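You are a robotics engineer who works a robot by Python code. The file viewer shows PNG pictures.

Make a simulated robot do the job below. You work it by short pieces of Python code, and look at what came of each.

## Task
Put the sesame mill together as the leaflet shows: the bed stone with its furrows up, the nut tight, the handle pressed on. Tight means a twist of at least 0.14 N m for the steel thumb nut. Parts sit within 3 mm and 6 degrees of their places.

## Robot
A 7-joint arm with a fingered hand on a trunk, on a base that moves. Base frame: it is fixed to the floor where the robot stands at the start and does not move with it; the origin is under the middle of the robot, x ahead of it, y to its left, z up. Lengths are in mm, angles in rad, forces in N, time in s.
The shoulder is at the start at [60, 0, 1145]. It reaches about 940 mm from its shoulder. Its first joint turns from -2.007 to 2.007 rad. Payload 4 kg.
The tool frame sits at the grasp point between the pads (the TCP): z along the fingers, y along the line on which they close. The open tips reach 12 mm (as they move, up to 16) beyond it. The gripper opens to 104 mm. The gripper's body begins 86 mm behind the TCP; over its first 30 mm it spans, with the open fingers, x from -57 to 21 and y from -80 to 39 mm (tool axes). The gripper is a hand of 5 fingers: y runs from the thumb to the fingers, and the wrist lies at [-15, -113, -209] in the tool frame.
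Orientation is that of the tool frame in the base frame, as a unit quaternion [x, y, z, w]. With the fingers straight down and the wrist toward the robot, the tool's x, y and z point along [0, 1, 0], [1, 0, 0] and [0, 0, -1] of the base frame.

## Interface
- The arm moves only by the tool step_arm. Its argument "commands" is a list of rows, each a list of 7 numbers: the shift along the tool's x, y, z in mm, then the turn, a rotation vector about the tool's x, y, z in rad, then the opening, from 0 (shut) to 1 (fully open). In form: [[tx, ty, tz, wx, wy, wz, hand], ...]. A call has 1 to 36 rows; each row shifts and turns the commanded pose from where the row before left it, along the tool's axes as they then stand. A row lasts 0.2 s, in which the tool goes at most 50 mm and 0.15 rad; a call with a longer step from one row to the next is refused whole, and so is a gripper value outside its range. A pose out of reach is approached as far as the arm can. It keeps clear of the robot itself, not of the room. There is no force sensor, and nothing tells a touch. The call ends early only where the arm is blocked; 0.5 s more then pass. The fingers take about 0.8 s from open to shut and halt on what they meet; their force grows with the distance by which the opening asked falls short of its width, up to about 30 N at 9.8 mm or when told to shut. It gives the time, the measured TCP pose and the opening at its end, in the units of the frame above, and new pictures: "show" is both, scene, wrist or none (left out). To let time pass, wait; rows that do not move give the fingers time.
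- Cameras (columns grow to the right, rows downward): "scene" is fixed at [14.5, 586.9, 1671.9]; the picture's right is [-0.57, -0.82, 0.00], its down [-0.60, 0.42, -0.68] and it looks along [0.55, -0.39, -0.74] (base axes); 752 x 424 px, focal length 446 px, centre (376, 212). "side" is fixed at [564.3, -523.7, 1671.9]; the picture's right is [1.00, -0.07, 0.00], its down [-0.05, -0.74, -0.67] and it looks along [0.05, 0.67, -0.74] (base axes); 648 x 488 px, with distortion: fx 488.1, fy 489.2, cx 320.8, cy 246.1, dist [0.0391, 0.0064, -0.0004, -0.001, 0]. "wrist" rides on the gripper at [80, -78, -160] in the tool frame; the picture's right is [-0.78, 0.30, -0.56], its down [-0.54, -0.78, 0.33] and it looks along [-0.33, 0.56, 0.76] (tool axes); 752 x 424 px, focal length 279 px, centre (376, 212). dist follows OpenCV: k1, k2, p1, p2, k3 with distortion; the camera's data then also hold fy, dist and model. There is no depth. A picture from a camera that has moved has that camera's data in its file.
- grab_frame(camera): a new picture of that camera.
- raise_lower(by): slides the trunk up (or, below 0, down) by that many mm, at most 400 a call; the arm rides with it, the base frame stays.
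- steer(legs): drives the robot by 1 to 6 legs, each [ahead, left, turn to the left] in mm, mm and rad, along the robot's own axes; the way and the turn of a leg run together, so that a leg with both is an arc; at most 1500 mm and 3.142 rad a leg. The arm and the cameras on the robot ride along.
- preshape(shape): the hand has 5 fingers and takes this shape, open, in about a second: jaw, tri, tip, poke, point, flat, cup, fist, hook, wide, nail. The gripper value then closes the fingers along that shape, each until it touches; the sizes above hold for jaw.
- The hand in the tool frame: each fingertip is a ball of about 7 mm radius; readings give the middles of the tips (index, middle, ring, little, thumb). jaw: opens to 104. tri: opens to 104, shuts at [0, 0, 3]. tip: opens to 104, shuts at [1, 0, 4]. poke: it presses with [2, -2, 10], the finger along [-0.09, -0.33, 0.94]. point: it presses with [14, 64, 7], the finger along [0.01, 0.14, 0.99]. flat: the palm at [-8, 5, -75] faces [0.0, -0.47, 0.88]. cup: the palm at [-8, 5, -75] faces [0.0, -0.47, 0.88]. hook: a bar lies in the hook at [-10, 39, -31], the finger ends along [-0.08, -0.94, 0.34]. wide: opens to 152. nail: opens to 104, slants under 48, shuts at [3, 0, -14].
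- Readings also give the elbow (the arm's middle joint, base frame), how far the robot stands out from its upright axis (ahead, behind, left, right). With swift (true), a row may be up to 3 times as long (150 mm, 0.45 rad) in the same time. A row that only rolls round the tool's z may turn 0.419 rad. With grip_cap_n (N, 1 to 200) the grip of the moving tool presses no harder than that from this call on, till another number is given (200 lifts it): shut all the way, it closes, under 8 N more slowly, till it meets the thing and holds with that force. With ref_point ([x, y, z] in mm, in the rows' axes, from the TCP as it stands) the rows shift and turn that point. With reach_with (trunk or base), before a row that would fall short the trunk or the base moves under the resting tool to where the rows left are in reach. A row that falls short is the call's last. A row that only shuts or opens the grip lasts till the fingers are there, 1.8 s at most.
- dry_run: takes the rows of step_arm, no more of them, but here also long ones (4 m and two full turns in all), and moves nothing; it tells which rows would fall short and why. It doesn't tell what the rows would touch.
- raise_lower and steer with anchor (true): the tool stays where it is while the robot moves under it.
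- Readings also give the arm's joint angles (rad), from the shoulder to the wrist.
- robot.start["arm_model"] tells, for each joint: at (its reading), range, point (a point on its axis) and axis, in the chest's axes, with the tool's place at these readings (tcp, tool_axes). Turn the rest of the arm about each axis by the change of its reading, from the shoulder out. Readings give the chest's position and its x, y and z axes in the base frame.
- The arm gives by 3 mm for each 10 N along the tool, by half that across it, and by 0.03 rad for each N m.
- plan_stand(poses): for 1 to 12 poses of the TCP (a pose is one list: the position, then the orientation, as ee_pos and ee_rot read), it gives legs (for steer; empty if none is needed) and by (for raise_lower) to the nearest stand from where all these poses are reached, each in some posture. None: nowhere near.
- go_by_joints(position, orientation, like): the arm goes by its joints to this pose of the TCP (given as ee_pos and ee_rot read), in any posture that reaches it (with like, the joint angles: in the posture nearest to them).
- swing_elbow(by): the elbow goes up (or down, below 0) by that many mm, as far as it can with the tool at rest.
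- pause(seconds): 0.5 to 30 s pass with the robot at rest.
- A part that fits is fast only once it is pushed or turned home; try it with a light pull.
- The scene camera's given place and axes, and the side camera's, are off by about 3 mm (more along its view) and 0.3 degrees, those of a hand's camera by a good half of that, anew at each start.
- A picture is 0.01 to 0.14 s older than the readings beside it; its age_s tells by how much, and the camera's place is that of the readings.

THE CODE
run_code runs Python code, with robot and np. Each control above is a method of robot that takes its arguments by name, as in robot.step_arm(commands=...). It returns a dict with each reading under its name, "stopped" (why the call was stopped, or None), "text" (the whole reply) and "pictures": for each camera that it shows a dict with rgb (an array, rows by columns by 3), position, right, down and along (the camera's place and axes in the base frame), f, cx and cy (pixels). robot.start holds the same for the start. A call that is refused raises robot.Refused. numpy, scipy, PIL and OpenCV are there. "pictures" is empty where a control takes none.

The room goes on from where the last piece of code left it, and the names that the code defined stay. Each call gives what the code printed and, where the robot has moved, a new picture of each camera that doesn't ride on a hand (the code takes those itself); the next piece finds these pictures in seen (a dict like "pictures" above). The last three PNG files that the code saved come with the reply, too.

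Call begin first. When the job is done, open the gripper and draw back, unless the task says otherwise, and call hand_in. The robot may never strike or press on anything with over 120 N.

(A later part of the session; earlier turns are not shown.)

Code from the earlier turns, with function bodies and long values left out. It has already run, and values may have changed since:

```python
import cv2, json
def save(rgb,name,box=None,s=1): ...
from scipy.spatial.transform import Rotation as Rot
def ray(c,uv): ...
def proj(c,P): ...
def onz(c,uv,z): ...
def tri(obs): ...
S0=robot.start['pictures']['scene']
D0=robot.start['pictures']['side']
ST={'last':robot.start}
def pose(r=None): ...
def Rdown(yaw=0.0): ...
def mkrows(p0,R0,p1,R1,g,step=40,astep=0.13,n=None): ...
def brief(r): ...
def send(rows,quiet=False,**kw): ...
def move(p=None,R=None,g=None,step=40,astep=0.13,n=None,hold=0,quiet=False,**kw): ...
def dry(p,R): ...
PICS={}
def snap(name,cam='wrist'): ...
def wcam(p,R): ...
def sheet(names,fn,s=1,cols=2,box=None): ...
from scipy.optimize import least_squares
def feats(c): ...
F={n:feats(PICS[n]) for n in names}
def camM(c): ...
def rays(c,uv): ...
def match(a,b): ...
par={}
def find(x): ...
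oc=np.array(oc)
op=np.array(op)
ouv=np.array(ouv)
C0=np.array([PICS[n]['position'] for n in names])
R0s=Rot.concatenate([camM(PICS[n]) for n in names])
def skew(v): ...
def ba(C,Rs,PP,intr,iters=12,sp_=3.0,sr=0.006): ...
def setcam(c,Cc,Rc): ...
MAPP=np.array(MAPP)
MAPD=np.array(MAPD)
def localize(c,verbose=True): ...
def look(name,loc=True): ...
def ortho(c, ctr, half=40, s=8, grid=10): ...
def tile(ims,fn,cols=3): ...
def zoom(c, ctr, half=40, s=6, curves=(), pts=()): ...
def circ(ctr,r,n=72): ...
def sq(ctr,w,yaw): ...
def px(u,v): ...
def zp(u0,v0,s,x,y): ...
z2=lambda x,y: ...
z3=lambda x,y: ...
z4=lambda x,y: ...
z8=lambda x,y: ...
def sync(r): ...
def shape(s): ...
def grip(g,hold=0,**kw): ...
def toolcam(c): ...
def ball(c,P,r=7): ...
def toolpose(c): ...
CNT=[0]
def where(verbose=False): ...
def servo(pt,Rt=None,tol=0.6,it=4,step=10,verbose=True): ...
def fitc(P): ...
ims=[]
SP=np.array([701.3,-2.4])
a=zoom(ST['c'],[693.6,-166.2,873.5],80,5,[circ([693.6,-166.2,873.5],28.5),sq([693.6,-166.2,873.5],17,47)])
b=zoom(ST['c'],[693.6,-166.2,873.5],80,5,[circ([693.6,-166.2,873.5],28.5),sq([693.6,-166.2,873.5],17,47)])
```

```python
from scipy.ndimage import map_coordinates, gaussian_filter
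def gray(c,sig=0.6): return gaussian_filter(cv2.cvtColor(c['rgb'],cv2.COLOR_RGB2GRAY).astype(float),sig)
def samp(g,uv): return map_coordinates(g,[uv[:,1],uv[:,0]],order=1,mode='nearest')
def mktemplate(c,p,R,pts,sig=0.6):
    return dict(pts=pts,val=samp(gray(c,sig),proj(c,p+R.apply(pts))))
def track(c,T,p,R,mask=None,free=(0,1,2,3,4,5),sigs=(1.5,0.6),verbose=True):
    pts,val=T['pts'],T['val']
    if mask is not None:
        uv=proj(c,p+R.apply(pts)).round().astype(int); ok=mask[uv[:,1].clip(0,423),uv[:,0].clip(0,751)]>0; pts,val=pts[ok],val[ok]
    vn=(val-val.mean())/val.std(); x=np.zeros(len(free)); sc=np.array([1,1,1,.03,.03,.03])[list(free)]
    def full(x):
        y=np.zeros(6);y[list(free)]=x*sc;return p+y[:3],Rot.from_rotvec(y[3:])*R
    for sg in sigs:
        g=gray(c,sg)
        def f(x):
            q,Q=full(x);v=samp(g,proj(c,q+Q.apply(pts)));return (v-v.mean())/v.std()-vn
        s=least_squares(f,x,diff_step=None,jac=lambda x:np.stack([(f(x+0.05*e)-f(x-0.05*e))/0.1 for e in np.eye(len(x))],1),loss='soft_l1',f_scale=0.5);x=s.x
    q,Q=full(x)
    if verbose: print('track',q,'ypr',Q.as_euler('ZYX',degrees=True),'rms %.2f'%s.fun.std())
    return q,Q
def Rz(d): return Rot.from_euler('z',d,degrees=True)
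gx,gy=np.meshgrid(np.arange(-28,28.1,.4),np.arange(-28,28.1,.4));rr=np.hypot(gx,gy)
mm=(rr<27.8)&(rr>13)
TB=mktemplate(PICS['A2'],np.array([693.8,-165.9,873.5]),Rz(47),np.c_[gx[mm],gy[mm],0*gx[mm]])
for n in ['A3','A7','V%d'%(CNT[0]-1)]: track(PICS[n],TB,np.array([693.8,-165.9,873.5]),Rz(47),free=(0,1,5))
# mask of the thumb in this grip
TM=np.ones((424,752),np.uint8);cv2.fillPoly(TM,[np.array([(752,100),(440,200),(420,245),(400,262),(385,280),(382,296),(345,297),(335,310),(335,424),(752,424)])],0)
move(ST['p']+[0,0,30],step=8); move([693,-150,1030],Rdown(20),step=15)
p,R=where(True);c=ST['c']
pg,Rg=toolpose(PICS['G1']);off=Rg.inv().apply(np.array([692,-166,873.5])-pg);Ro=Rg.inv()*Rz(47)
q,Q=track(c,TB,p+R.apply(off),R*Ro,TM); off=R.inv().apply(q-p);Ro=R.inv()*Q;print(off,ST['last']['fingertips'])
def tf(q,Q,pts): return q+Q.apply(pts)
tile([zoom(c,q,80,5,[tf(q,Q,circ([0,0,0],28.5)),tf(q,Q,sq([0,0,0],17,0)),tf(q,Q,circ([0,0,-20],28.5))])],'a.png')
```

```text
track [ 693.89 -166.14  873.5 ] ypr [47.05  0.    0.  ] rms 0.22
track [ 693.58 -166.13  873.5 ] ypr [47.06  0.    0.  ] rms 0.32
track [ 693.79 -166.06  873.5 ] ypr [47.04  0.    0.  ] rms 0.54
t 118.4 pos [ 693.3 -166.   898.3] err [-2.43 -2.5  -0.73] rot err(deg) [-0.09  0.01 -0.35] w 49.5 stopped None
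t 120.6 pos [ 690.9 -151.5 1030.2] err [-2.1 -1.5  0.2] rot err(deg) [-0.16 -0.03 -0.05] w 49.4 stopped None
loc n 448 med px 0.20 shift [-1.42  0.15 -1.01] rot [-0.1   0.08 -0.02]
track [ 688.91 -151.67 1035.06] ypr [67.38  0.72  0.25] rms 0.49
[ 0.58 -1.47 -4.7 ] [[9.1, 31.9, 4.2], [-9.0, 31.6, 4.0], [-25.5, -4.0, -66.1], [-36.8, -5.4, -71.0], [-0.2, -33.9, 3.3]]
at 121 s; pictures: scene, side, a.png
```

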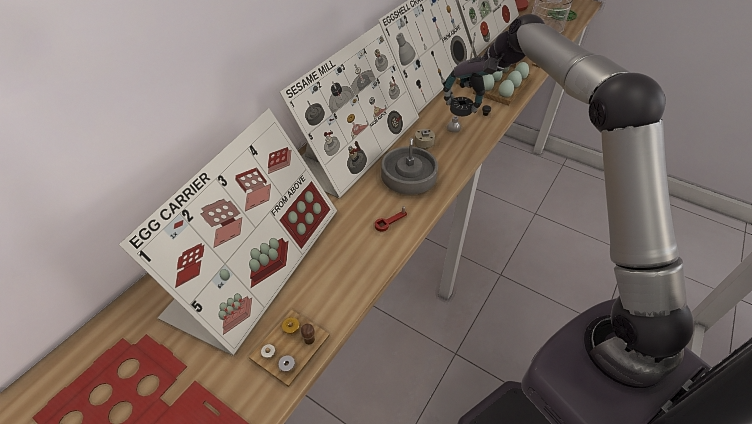

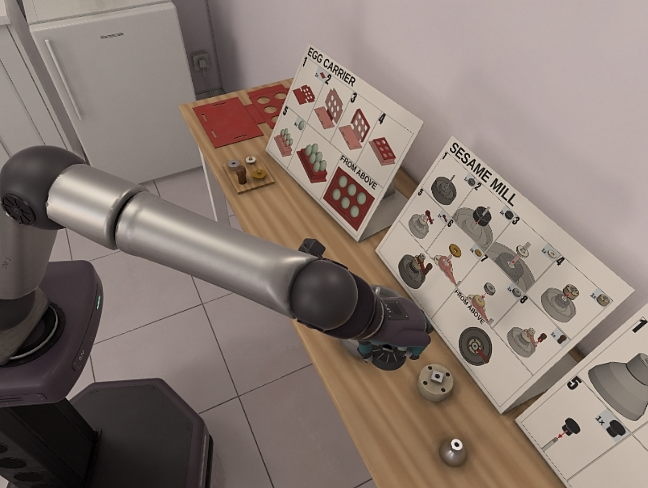

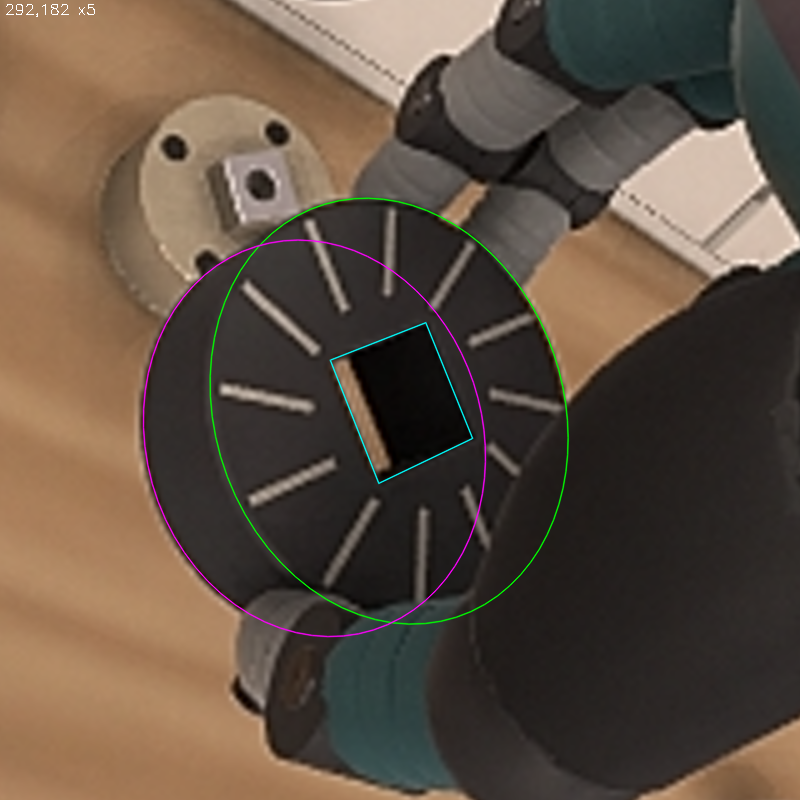

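```python
H={'off':off,'Ro':Ro,'T':TB,'mask':TM}
def objpose(verbose=False,retrack=True):
    p,R=where();q,Q=p+R.apply(H['off']),R*H['Ro']
    if retrack and H.get('T') is not None:
        q,Q=track(ST['c'],H['T'],q,Q,H['mask'],verbose=verbose)
    H['now']=(R.inv().apply(q-p),R.inv()*Q)
    return q,Q,p,R
def objservo(qt,Qt,tol=0.4,it=5,ztol=1.0,step=6,retrack=False,atol=0.7):
    qt=np.array(qt,float)
    for k in range(it+1):
        q,Q,p,R=objpose(retrack=retrack)
        e=qt-q;dR=Qt*Q.inv();er=dR.as_rotvec()
        print(' obj',q,'e',e,np.degrees(er))
        if k==it or (np.linalg.norm(e[:2])<tol and abs(e[2])<ztol and np.degrees(np.linalg.norm(er))<atol): break
        if np.degrees(np.linalg.norm(er))<atol: dR=Rot.identity()
        dp=qt+dR.apply(p-q)-p
        move(ST['p']+dp,dR*ST['R'],step=step,quiet=True)
    return q,Q
def objmove(qt,Qt,step=15,**kw):
    # open-loop, from the last picture
    p,R=toolpose(ST['c']);Rn=Qt*H['Ro'].inv();pn=np.array(qt)-Rn.apply(H['off'])
    return move(pn+(ST['c']['cp']-p),Rn*R.inv()*ST['c']['cR'],step=step,**kw)
objmove([*SP,1035],Rz(88))
objservo([*SP,1010],Rz(88),tol=1)
move(ST['p']+[0,0,-66],step=8)
q,Q=objservo([*SP,942],Rz(88))
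q,Q,p,R=objpose(True);c=ST['c']
tile([zoom(c,q,90,5,[tf(q,Q,circ([0,0,0],28.5)),tf(q,Q,sq([0,0,0],17,0)),circ([*SP,896],34),circ([*SP,979],3)])],'a.png')
```

```text
t 123.4 pos [ 702.6   -1.  1030.8] err [-2.74 -0.89  0.85] rot err(deg) [-0.13 -0.11 -0.07] w 49.4 stopped None
 obj [ 700.81   -1.81 1034.57] e [  0.49  -0.59 -24.57] [-0.2  -0.06 -0.04]
 obj [ 700.94   -2.53 1010.98] e [ 0.36  0.13 -0.98] [-0.21 -0.11 -0.07]
t 127.2 pos [704.1  -4.3 939.8] err [-1.72 -3.6   0.41] rot err(deg) [-0.03 -0.16 -0.17] w 49.4 stopped None
 obj [702.    -3.32 943.9 ] e [-0.7   0.92 -1.9 ] [-0.21 -0.14 -0.05]
 obj [701.15  -2.89 942.69] e [ 0.15  0.49 -0.69] [-0.23 -0.07 -0.08]
 obj [701.34  -1.83 941.6 ] e [-0.04 -0.57  0.4 ] [-0.22 -0.05 -0.05]
 obj [702.42  -2.43 941.18] e [-1.12  0.03  0.82] [-0.22 -0.1  -0.11]
 obj [701.1   -1.86 942.43] e [ 0.2  -0.54 -0.43] [-0.21 -0.09 -0.08]
 obj [701.04  -2.99 941.41] e [0.26 0.59 0.59] [-0.21 -0.07 -0.09]
track [700.79  -3.37 941.79] ypr [87.73 -0.35  0.94] rms 1.01
at 130 s; pictures: scene, side, a.png
```

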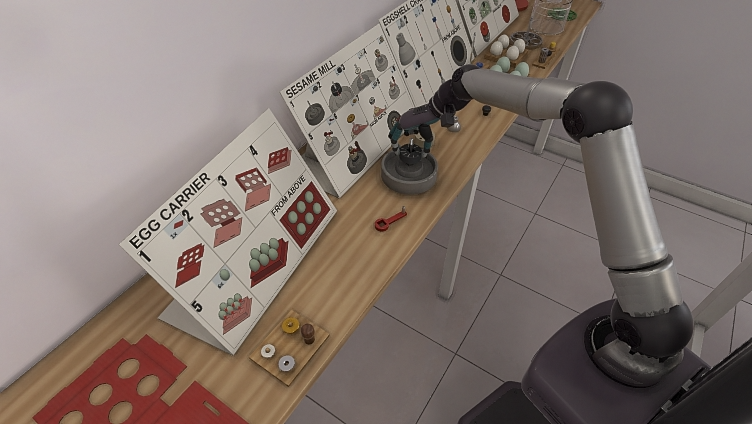

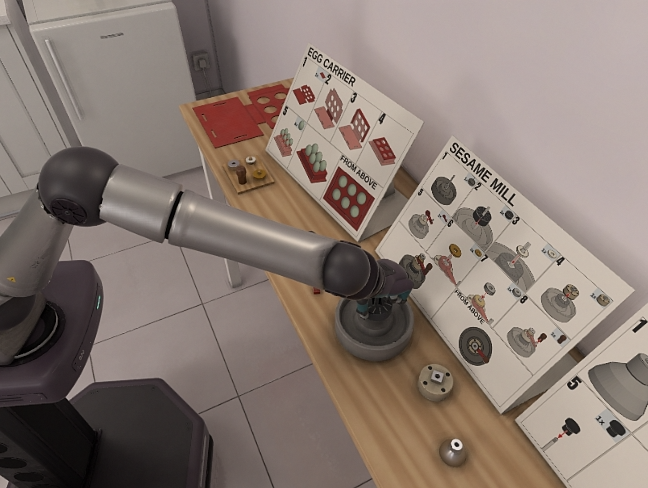

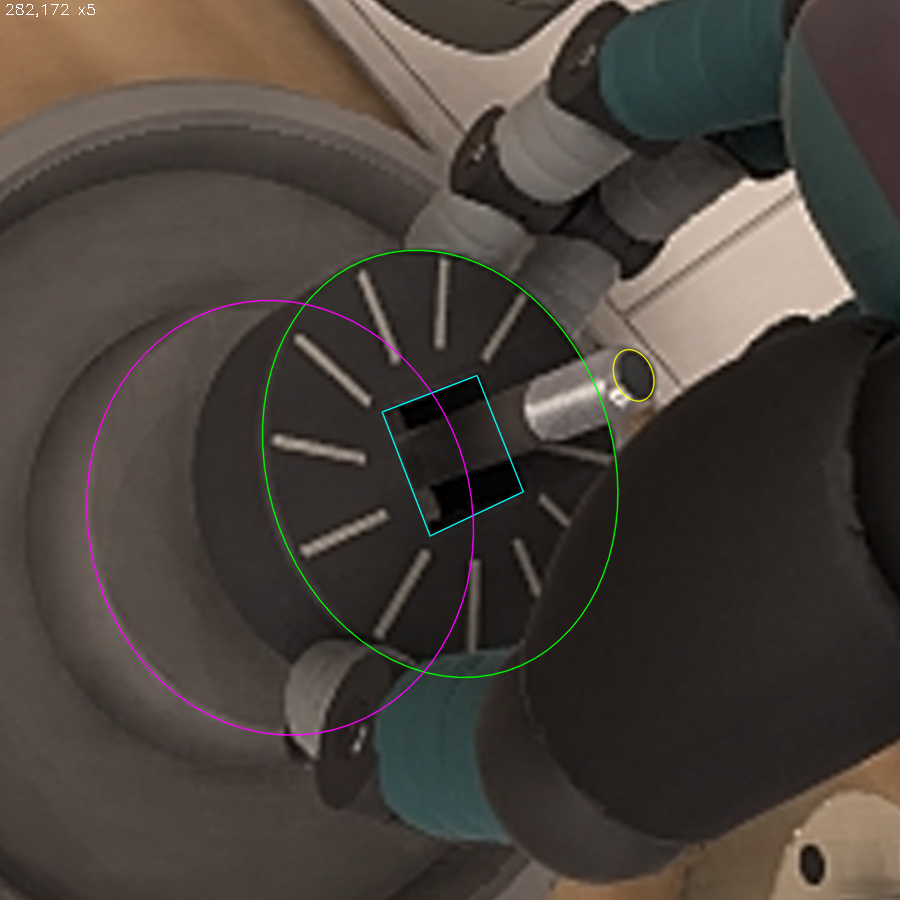

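```python
TM2=TM.copy();cv2.fillPoly(TM2,[np.array([(358,256),(420,232),(430,255),(368,276)])],0);H['mask']=TM2
move(ST['p']+[0.2,0.6,-3],quiet=True)
for k in range(3):
    q,Q,p,R=objpose(True); print('   tool',p,'cmd-tool',ST['p']-p,'off',H['now'][0])
    move(ST['p']+[0,0,-3],quiet=True)
q,Q,p,R=objpose(True); print('   tool',p,'cmd-tool',ST['p']-p,'off',H['now'][0])
```

```text
track [701.01  -2.36 939.82] ypr [87.88 -0.2   0.05] rms 0.46
   tool [702.8   -1.53 934.48] cmd-tool [1.73 1.76 0.11] off [ 0.56 -1.84 -5.36]
track [700.52  -2.05 936.8 ] ypr [87.85 -0.38  0.33] rms 0.46
   tool [702.31  -1.2  931.43] cmd-tool [2.21 1.43 0.16] off [ 0.55 -1.85 -5.39]
track [700.31  -1.97 932.8 ] ypr [87.82 -0.36  0.06] rms 0.46
   tool [701.92  -1.18 927.83] cmd-tool [2.6  1.41 0.75] off [ 0.47 -1.68 -4.98]
track [700.65  -2.52 930.58] ypr [88.   -0.62  0.13] rms 0.46
   tool [702.36  -1.67 925.62] cmd-tool [ 2.16  1.9  -0.04] off [ 0.49 -1.79 -4.98]
at 132 s; pictures: scene, side
```

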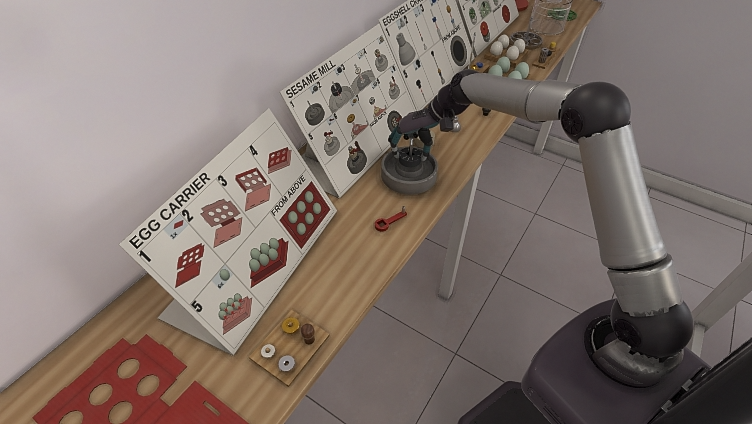

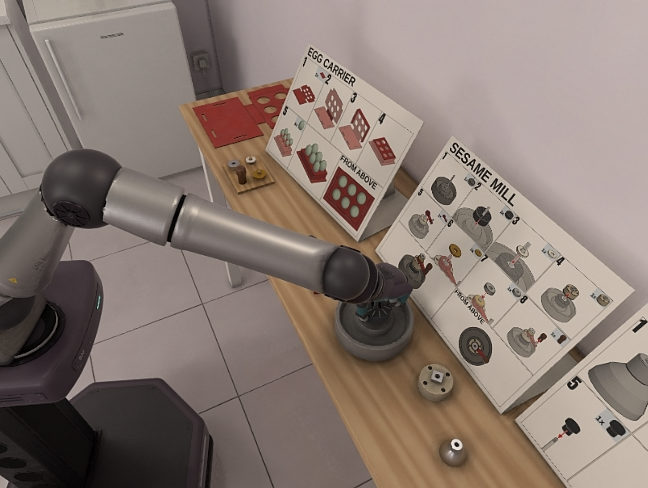

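```python
for dz in [-6,-5,-3,-2]:
    move(ST['p']+[0.1,0,dz],step=3,quiet=True)
    q,Q,p,R=objpose(True); print('   tool',p,'cmd-tool',ST['p']-p,'off',H['now'][0])
c=ST['c']
tile([zoom(c,q,90,5,[tf(q,Q,circ([0,0,0],28.5)),tf(q,Q,sq([0,0,0],17,0)),circ([*SP,896],34),circ([*SP,979],3)])],'a.png')
```

```text
track [700.48  -2.24 924.79] ypr [89.12 -0.65  0.12] rms 0.47
   tool [702.36  -0.96 919.86] cmd-tool [ 2.26  1.19 -0.27] off [ 0.28 -2.2  -4.96]
track [700.22  -2.3  920.4 ] ypr [88.48 -0.85  0.2 ] rms 0.47
   tool [702.49  -1.26 915.35] cmd-tool [ 2.23  1.5  -0.77] off [ 0.72 -2.34 -5.07]
track [699.8   -2.1  918.76] ypr [88.43 -0.49  0.04] rms 0.48
   tool [701.84  -1.2  913.64] cmd-tool [ 2.98  1.43 -2.06] off [ 0.66 -2.08 -5.14]
track [699.68  -2.06 918.74] ypr [88.36 -0.04  0.43] rms 0.46
   tool [701.76  -1.32 912.97] cmd-tool [ 3.17  1.55 -3.38] off [ 0.8  -1.99 -5.79]
at 135 s; pictures: scene, side, a.png
```

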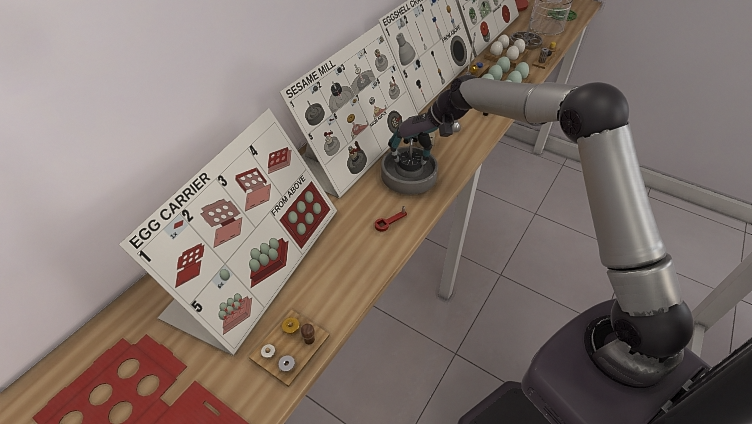

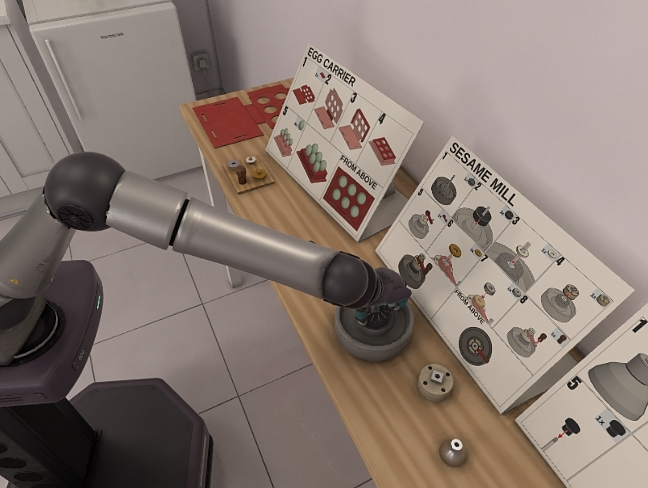

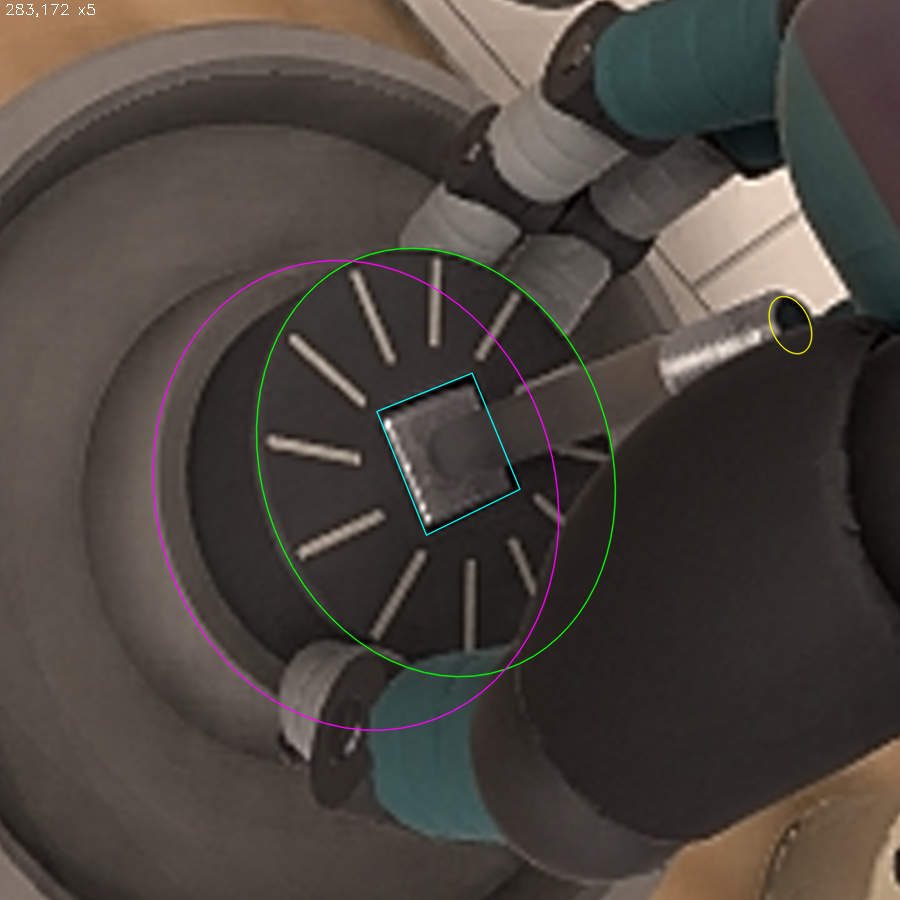

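```python
move(ST['p']+[0,0,2],quiet=True)
grip(0.7,hold=1)
move(ST['p']+[0,0,130],step=12)
move([690,-80,1040],Rdown(35),step=20); look('D1')
move([660,-50,1045],Rdown(0),step=20); look('D2')
for n in ['D1','D2']:
    c=PICS[n];m=np.ones((424,752),np.uint8);cv2.line(m,tuple(proj(c,[*SP,916])[0].round().astype(int).tolist()),tuple(proj(c,[*SP,985])[0].round().astype(int).tolist()),0,14)
    track(c,TB,np.array([*SP,916.5]),Rz(88),m,free=(0,1,5))
tile([ortho(PICS[n],[*SP,916.5],35,8) for n in ['D1','D2']],'a.png',2)
```

```text
grip 0.700 w 74.4 [[9.3, 43.9, 4.3], [-7.7, 44.1, 4.3], [-24.1, -6.8, -57.1], [-35.9, -7.7, -62.8], [-0.2, -45.5, 3.3]]
t 139.4 pos [ 701.8   -1.9 1042.5] err [-3.12 -2.13  0.92] rot err(deg) [-0.08 -0.01 -0.17] w 74.4 stopped None
t 140.9 pos [ 687.6  -81.7 1039.7] err [-2.4 -1.7 -0.3] rot err(deg) [-0.3   0.16 -0.28] w 74.4 stopped None
loc n 365 med px 0.21 shift [ 0.24 -0.67  0.07] rot [0.06 0.05 0.04]
t 142.5 pos [ 657.6  -50.6 1045.2] err [-2.4 -0.6  0.2] rot err(deg) [-0.16 -0.16 -0.32] w 74.4 stopped None
loc n 561 med px 0.21 shift [-0.45  0.74  1.53] rot [-0.09 -0.07  0.06]
track [700.88  -1.78 916.5 ] ypr [88.51  0.    0.  ] rms 0.29
track [700.8   -2.38 916.5 ] ypr [88.56  0.    0.  ] rms 0.27
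at 143 s; pictures: scene, side, a.png
```

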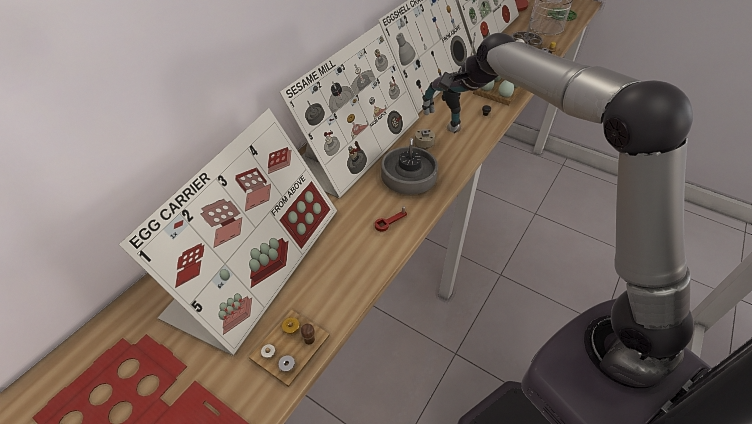

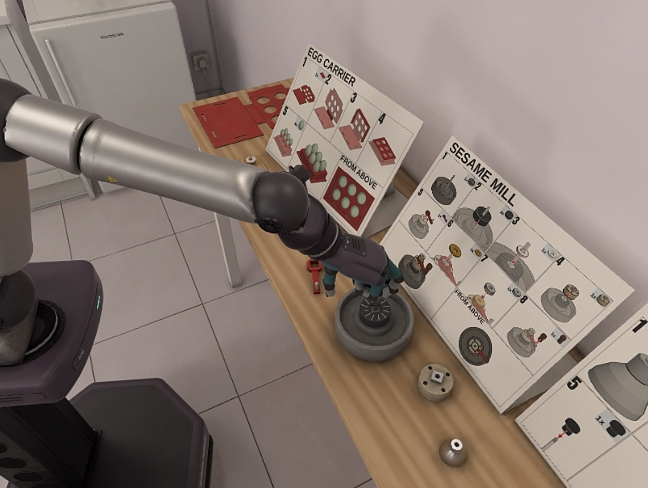

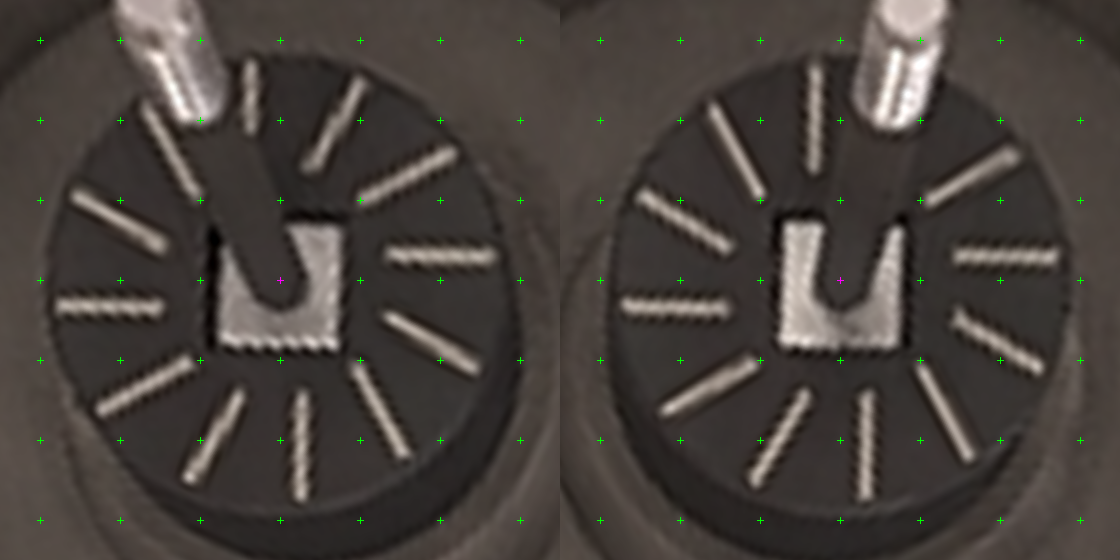

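```python
print([onz(S0,uv,853).round() for uv in [(234,353),(336,210)]],tri([(S0,(121,243)),(D0,(309,44))]))
move([600,150,1070],Rdown(20),step=25)
move([450,400,1040],Rdown(35),step=25)
tv=[('T1',[470,430,990],35),('T2',[440,480,980],60),('T3',[400,470,970],20),('T4',[470,440,960],75),('T5',[420,440,960],-10)]
for n,p,y in tv:
    move(p,Rdown(y),step=15,astep=0.1); c=snap(n); c['cp']=ST['p'].copy(); c['cR']=ST['R']; print(ST['last']['joint angles'])
sheet([t[0] for t in tv],'a.png')
```

```text
[array([484., 592., 853.]), array([692., 233., 853.])] (array([ 615.68,  664.81, 1110.37]), array([0.16, 0.16]))
t 145.0 pos [ 597.2  149.  1069.1] err [-2.8 -1.  -0.9] rot err(deg) [-0.29 -0.22  0.04] w 74.4 stopped None
t 148.1 pos [ 449.2  399.2 1040.6] err [-0.8 -0.8  0.6] rot err(deg) [-0.15 -0.05 -0.28] w 74.4 stopped None
t 150.5 pos [469.8 428.7 989.4] err [-0.2 -1.3 -0.6] rot err(deg) [-0.1   0.05 -0.28] w 74.4 stopped None
[-0.988, 0.456, -0.223, 1.506, -0.059, 0.557, 0.255]
t 152.1 pos [438.  479.  977.4] err [-2.  -1.  -2.6] rot err(deg) [-0.56 -0.32 -0.16] w 74.4 stopped None
[-0.763, 0.525, 0.115, 1.429, 0.101, 0.559, -0.271]
t 154.0 pos [398.4 469.2 966.6] err [-1.6 -0.8 -3.4] rot err(deg) [-0.32 -0.06 -0.21] w 74.4 stopped None
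[-1.417, 0.52, -0.504, 1.534, -0.258, 0.642, 0.857]
t 156.4 pos [467.4 436.9 959. ] err [-2.6 -3.1 -1. ] rot err(deg) [-0.48 -0.17 -0.06] w 74.4 stopped None
[-0.417, 0.595, 0.408, 1.422, 0.208, 0.628, -0.747]
t 160.0 pos [416.5 438.3 957.4] err [-3.5 -1.7 -2.6] rot err(deg) [-0.42 -0.21 -0.14] w 74.4 stopped None
[-1.55, 0.665, -0.731, 1.436, -0.215, 0.913, 1.279]
at 160 s; pictures: scene, side, a.png
```

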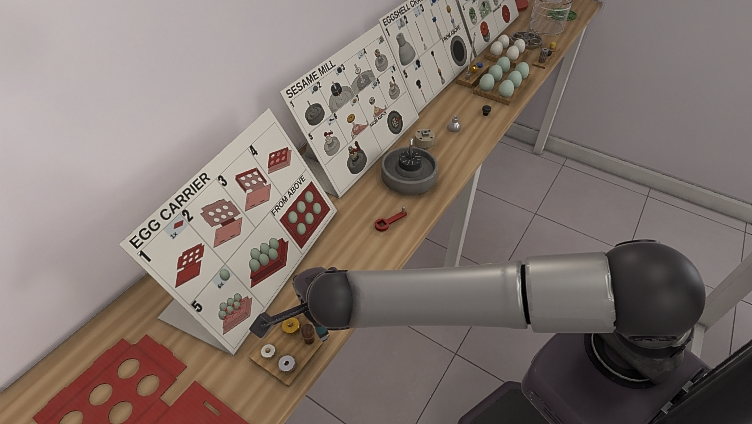

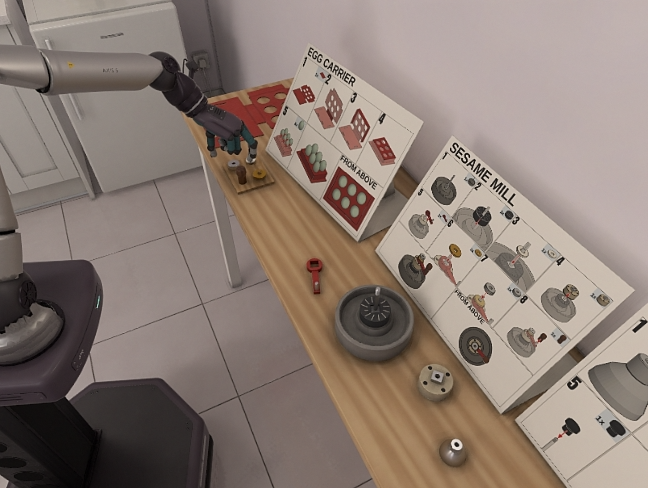

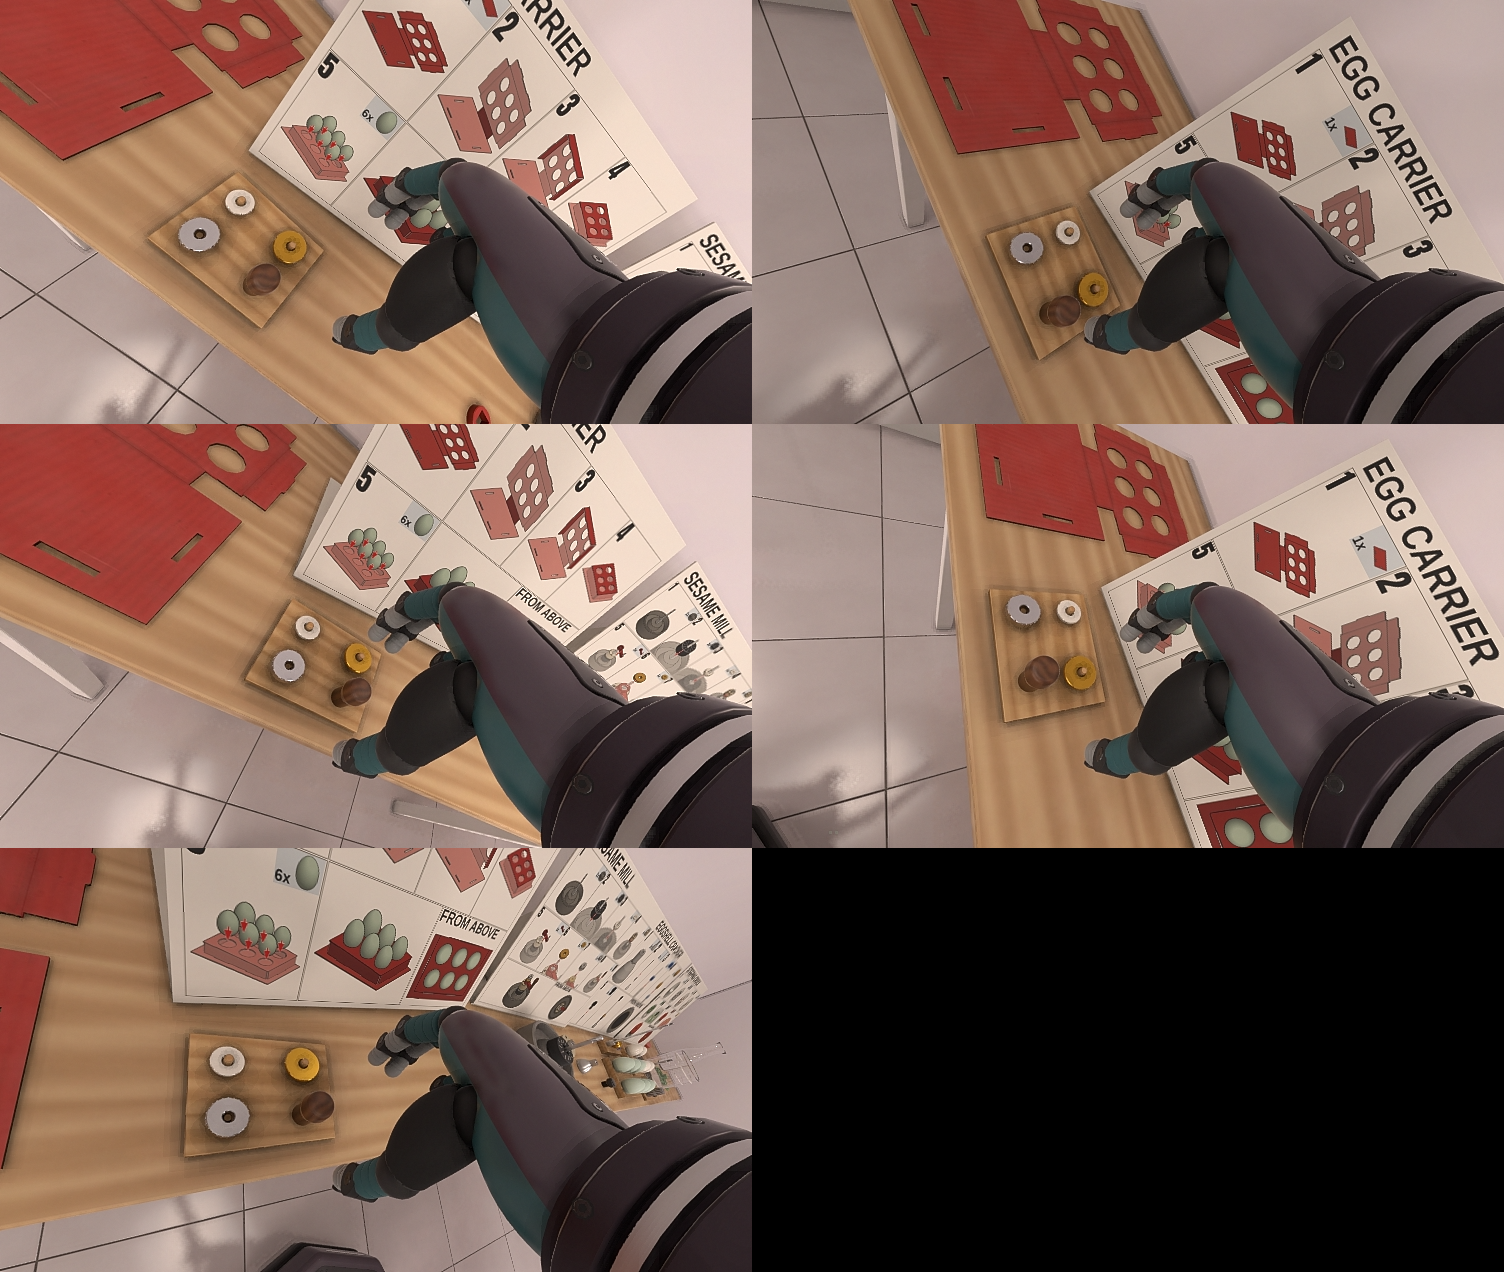

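```python
for n,p,y in [('T6',[500,370,960],30),('T7',[500,340,930],80)]:
    move(p,Rdown(y),step=15,astep=0.1); c=snap(n); c['cp']=ST['p'].copy(); c['cR']=ST['R']; print(ST['last']['joint angles'])
def buildmap(nms,excl):
    global oc,op,ouv,C0,R0s,par
    for n in nms: F[n]=PICS[n].get('F') or feats(PICS[n])
    par={}
    for i,a in enumerate(nms):
        for b in nms[i+1:]:
            for u,v in match(a,b): par[find((a,u))]=find((b,v))
    tr={}
    for x in list(par): tr.setdefault(find(x),[]).append(x)
    tks=[]
    for t in tr.values():
        if len(t)<3 or len({n for n,_ in t})<len(t): continue
        P,e=tri([(PICS[n],F[n][0][i]) for n,i in t])
        if e.max()<5 and 830<P[2]<1200 and P[0]<1300 and not excl(P): tks.append((t,P))
    ci={n:i for i,n in enumerate(nms)}
    oc=np.array([ci[n] for t,_ in tks for n,i in t]);op=np.array([j for j,(t,_) in enumerate(tks) for _ in t]);ouv=np.array([F[n][0][i] for t,_ in tks for n,i in t])
    C0=np.array([PICS[n]['position'] for n in nms]);R0s=Rot.concatenate([camM(PICS[n]) for n in nms])
    C,Rs,PP2,intr,e=ba(C0,R0s,np.array([P for _,P in tks]),[279.2,375.5,211.5],sp_=1.0,sr=0.003)
    print(len(tks),np.median(e),(C-C0).round(1).tolist())
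    for i,n in enumerate(nms): setcam(PICS[n],C[i],Rs[i])
    ge=np.zeros(len(PP2));np.maximum.at(ge,op,e)
    mp=[PP2[j] for j,(t,_) in enumerate(tks) if ge[j]<.7 for _ in t];md=[F[n][1][i] for j,(t,_) in enumerate(tks) if ge[j]<.7 for n,i in t]
    return np.array(mp),np.array(md)
TN=['T%d'%i for i in range(1,8)]
mp,md=buildmap(TN,lambda P:np.hypot(P[0]-440,P[1]-500)<75 or P[1]<230)
MAP1=(MAPP,MAPD);MAPP=np.r_[MAPP,mp];MAPD=np.r_[MAPD,md]
tile([zoom(PICS[n],[440,497,880],70,5) for n in ['T1','T3','T4','T5','T6','T7']],'a.png')
```

```text
t 162.2 pos [498.8 368.8 957.6] err [-1.2 -1.2 -2.4] rot err(deg) [-0.63 -0.17 -0.  ] w 74.4 stopped None
[-0.901, 0.447, -0.246, 1.618, -0.038, 0.456, 0.216]
t 164.4 pos [497.6 337.7 928.4] err [-2.4 -2.3 -1.6] rot err(deg) [-0.49 -0.3   0.02] w 74.4 stopped None
[-0.091, 0.604, 0.552, 1.55, 0.304, 0.658, -1.108]
390 0.11771001691919175 [[0.5, -0.5, -1.0], [0.5, -0.8, 0.0], [-0.3, 1.2, 1.1], [-0.4, 1.4, -0.2], [-0.7, -0.9, -0.2], [-0.1, 0.1, 0.1], [0.5, -0.6, 0.2]]
at 164 s; pictures: scene, side
```

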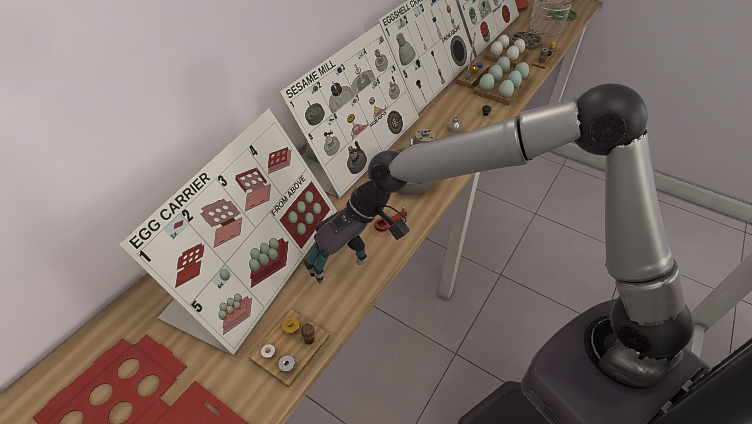

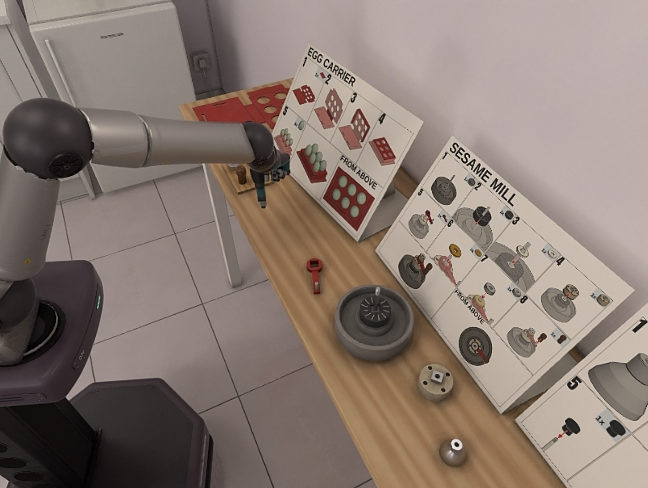

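View /workdir/runs/start0/a.png

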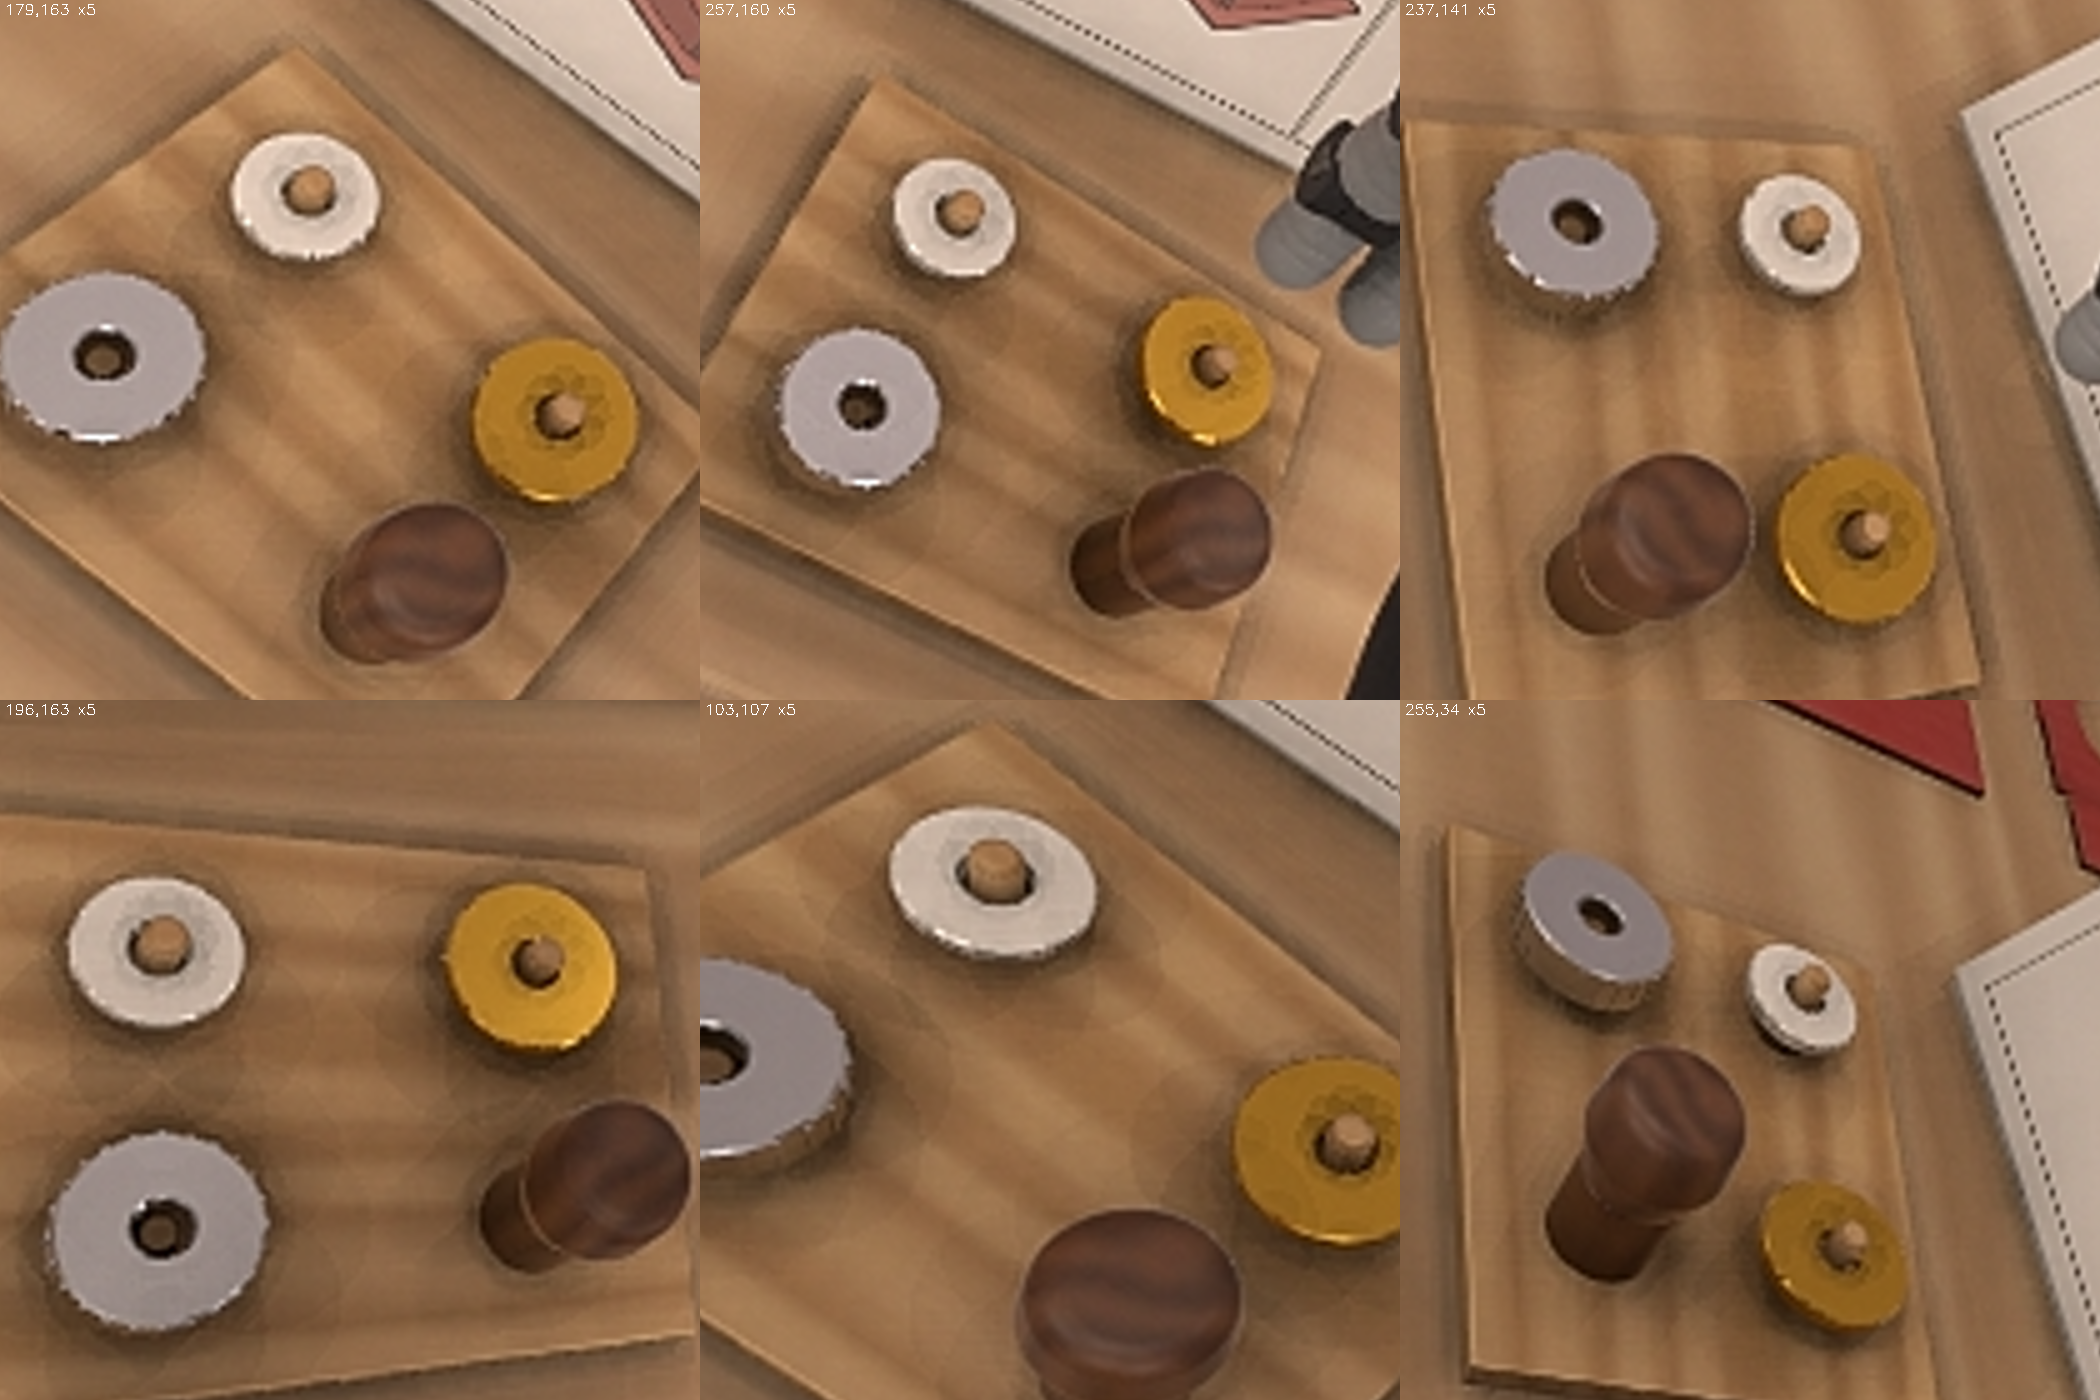

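```python
org={'T1':(179,163,0,0),'T3':(257,160,700,0),'T4':(237,141,1400,0),'T5':(196,163,0,700),'T6':(103,107,700,700),'T7':(255,34,1400,700)}
def T3d(d): return tri([(PICS[n],zp(org[n][0],org[n][1],5,x-org[n][2],y-org[n][3])) for n,(x,y) in d.items()])
WH=T3d({'T1':(306,195),'T3':(955,217),'T4':(1801,233),'T5':(157,951),'T6':(993,880),'T7':(1803,997)});print('white',WH)
print('wpeg',T3d({'T1':(312,185),'T3':(965,208),'T4':(1810,223),'T5':(163,938),'T6':(994,856),'T7':(1814,978)}))
BR=T3d({'T1':(556,418),'T3':(1208,369),'T4':(1857,536),'T5':(532,966),'T7':(1835,1252)});print('brass',BR)
NU=T3d({'T1':(104,354),'T3':(862,405),'T4':(1576,220),'T5':(163,1227),'T7':(1599,915)});print('nut',NU)
HA=T3d({'T1':(440,562),'T3':(1213,532),'T4':(1680,517),'T5':(620,1168),'T6':(1130,1278),'T7':(1675,1110)});print('handle',HA)
print('tray c',T3d({'T1':(291,47),'T3':(877,78),'T4':(1868,147),'T6':(988,722),'T7':(1869,972)}))
print('tray c',T3d({'T3':(1318,348),'T4':(1980,680),'T5':(647,872)}))
WH,BR,NU,HA=WH[0],BR[0],NU[0],HA[0]
ims=[]
for n in ['T6','T7']:
    ims+=[zoom(PICS[n],WH,30,8,[circ(WH,12),circ(WH-[0,0,3],12),circ(WH,4.5)]),zoom(PICS[n],BR,30,8,[circ(BR,15),circ(BR-[0,0,3],15),circ(BR,4.5)]),zoom(PICS[n],NU,30,8,[circ(NU,15),circ(NU-[0,0,10],15),circ(NU,4.5)]),zoom(PICS[n],HA-[0,0,20],40,6,[circ(HA-[0,0,4],11),circ([HA[0],HA[1],861],9)])]
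tile(ims,'b.png',4)
```

```text
white (array([447.98, 530.66, 871.02]), array([0.05, 0.07, 0.15, 0.08, 0.08, 0.11]))
wpeg (array([447.89, 530.64, 876.99]), array([0.2 , 0.23, 0.53, 0.31, 0.71, 0.17]))
brass (array([471.75, 470.49, 871.09]), array([0.19, 0.28, 0.29, 0.3 , 0.32]))
nut (array([404.51, 513.32, 875.11]), array([0.12, 0.06, 0.36, 0.45, 0.4 ]))
handle (array([428.86, 454.34, 901.69]), array([1.55, 0.99, 0.88, 0.45, 1.14, 1.5 ]))
tray c (array([462.97, 565.22, 859.13]), array([0.37, 0.37, 0.48, 0.29, 0.46]))
tray c (array([508.31, 451.32, 860.66]), array([0.73, 0.09, 0.66]))
at 164 s; pictures: b.png
```

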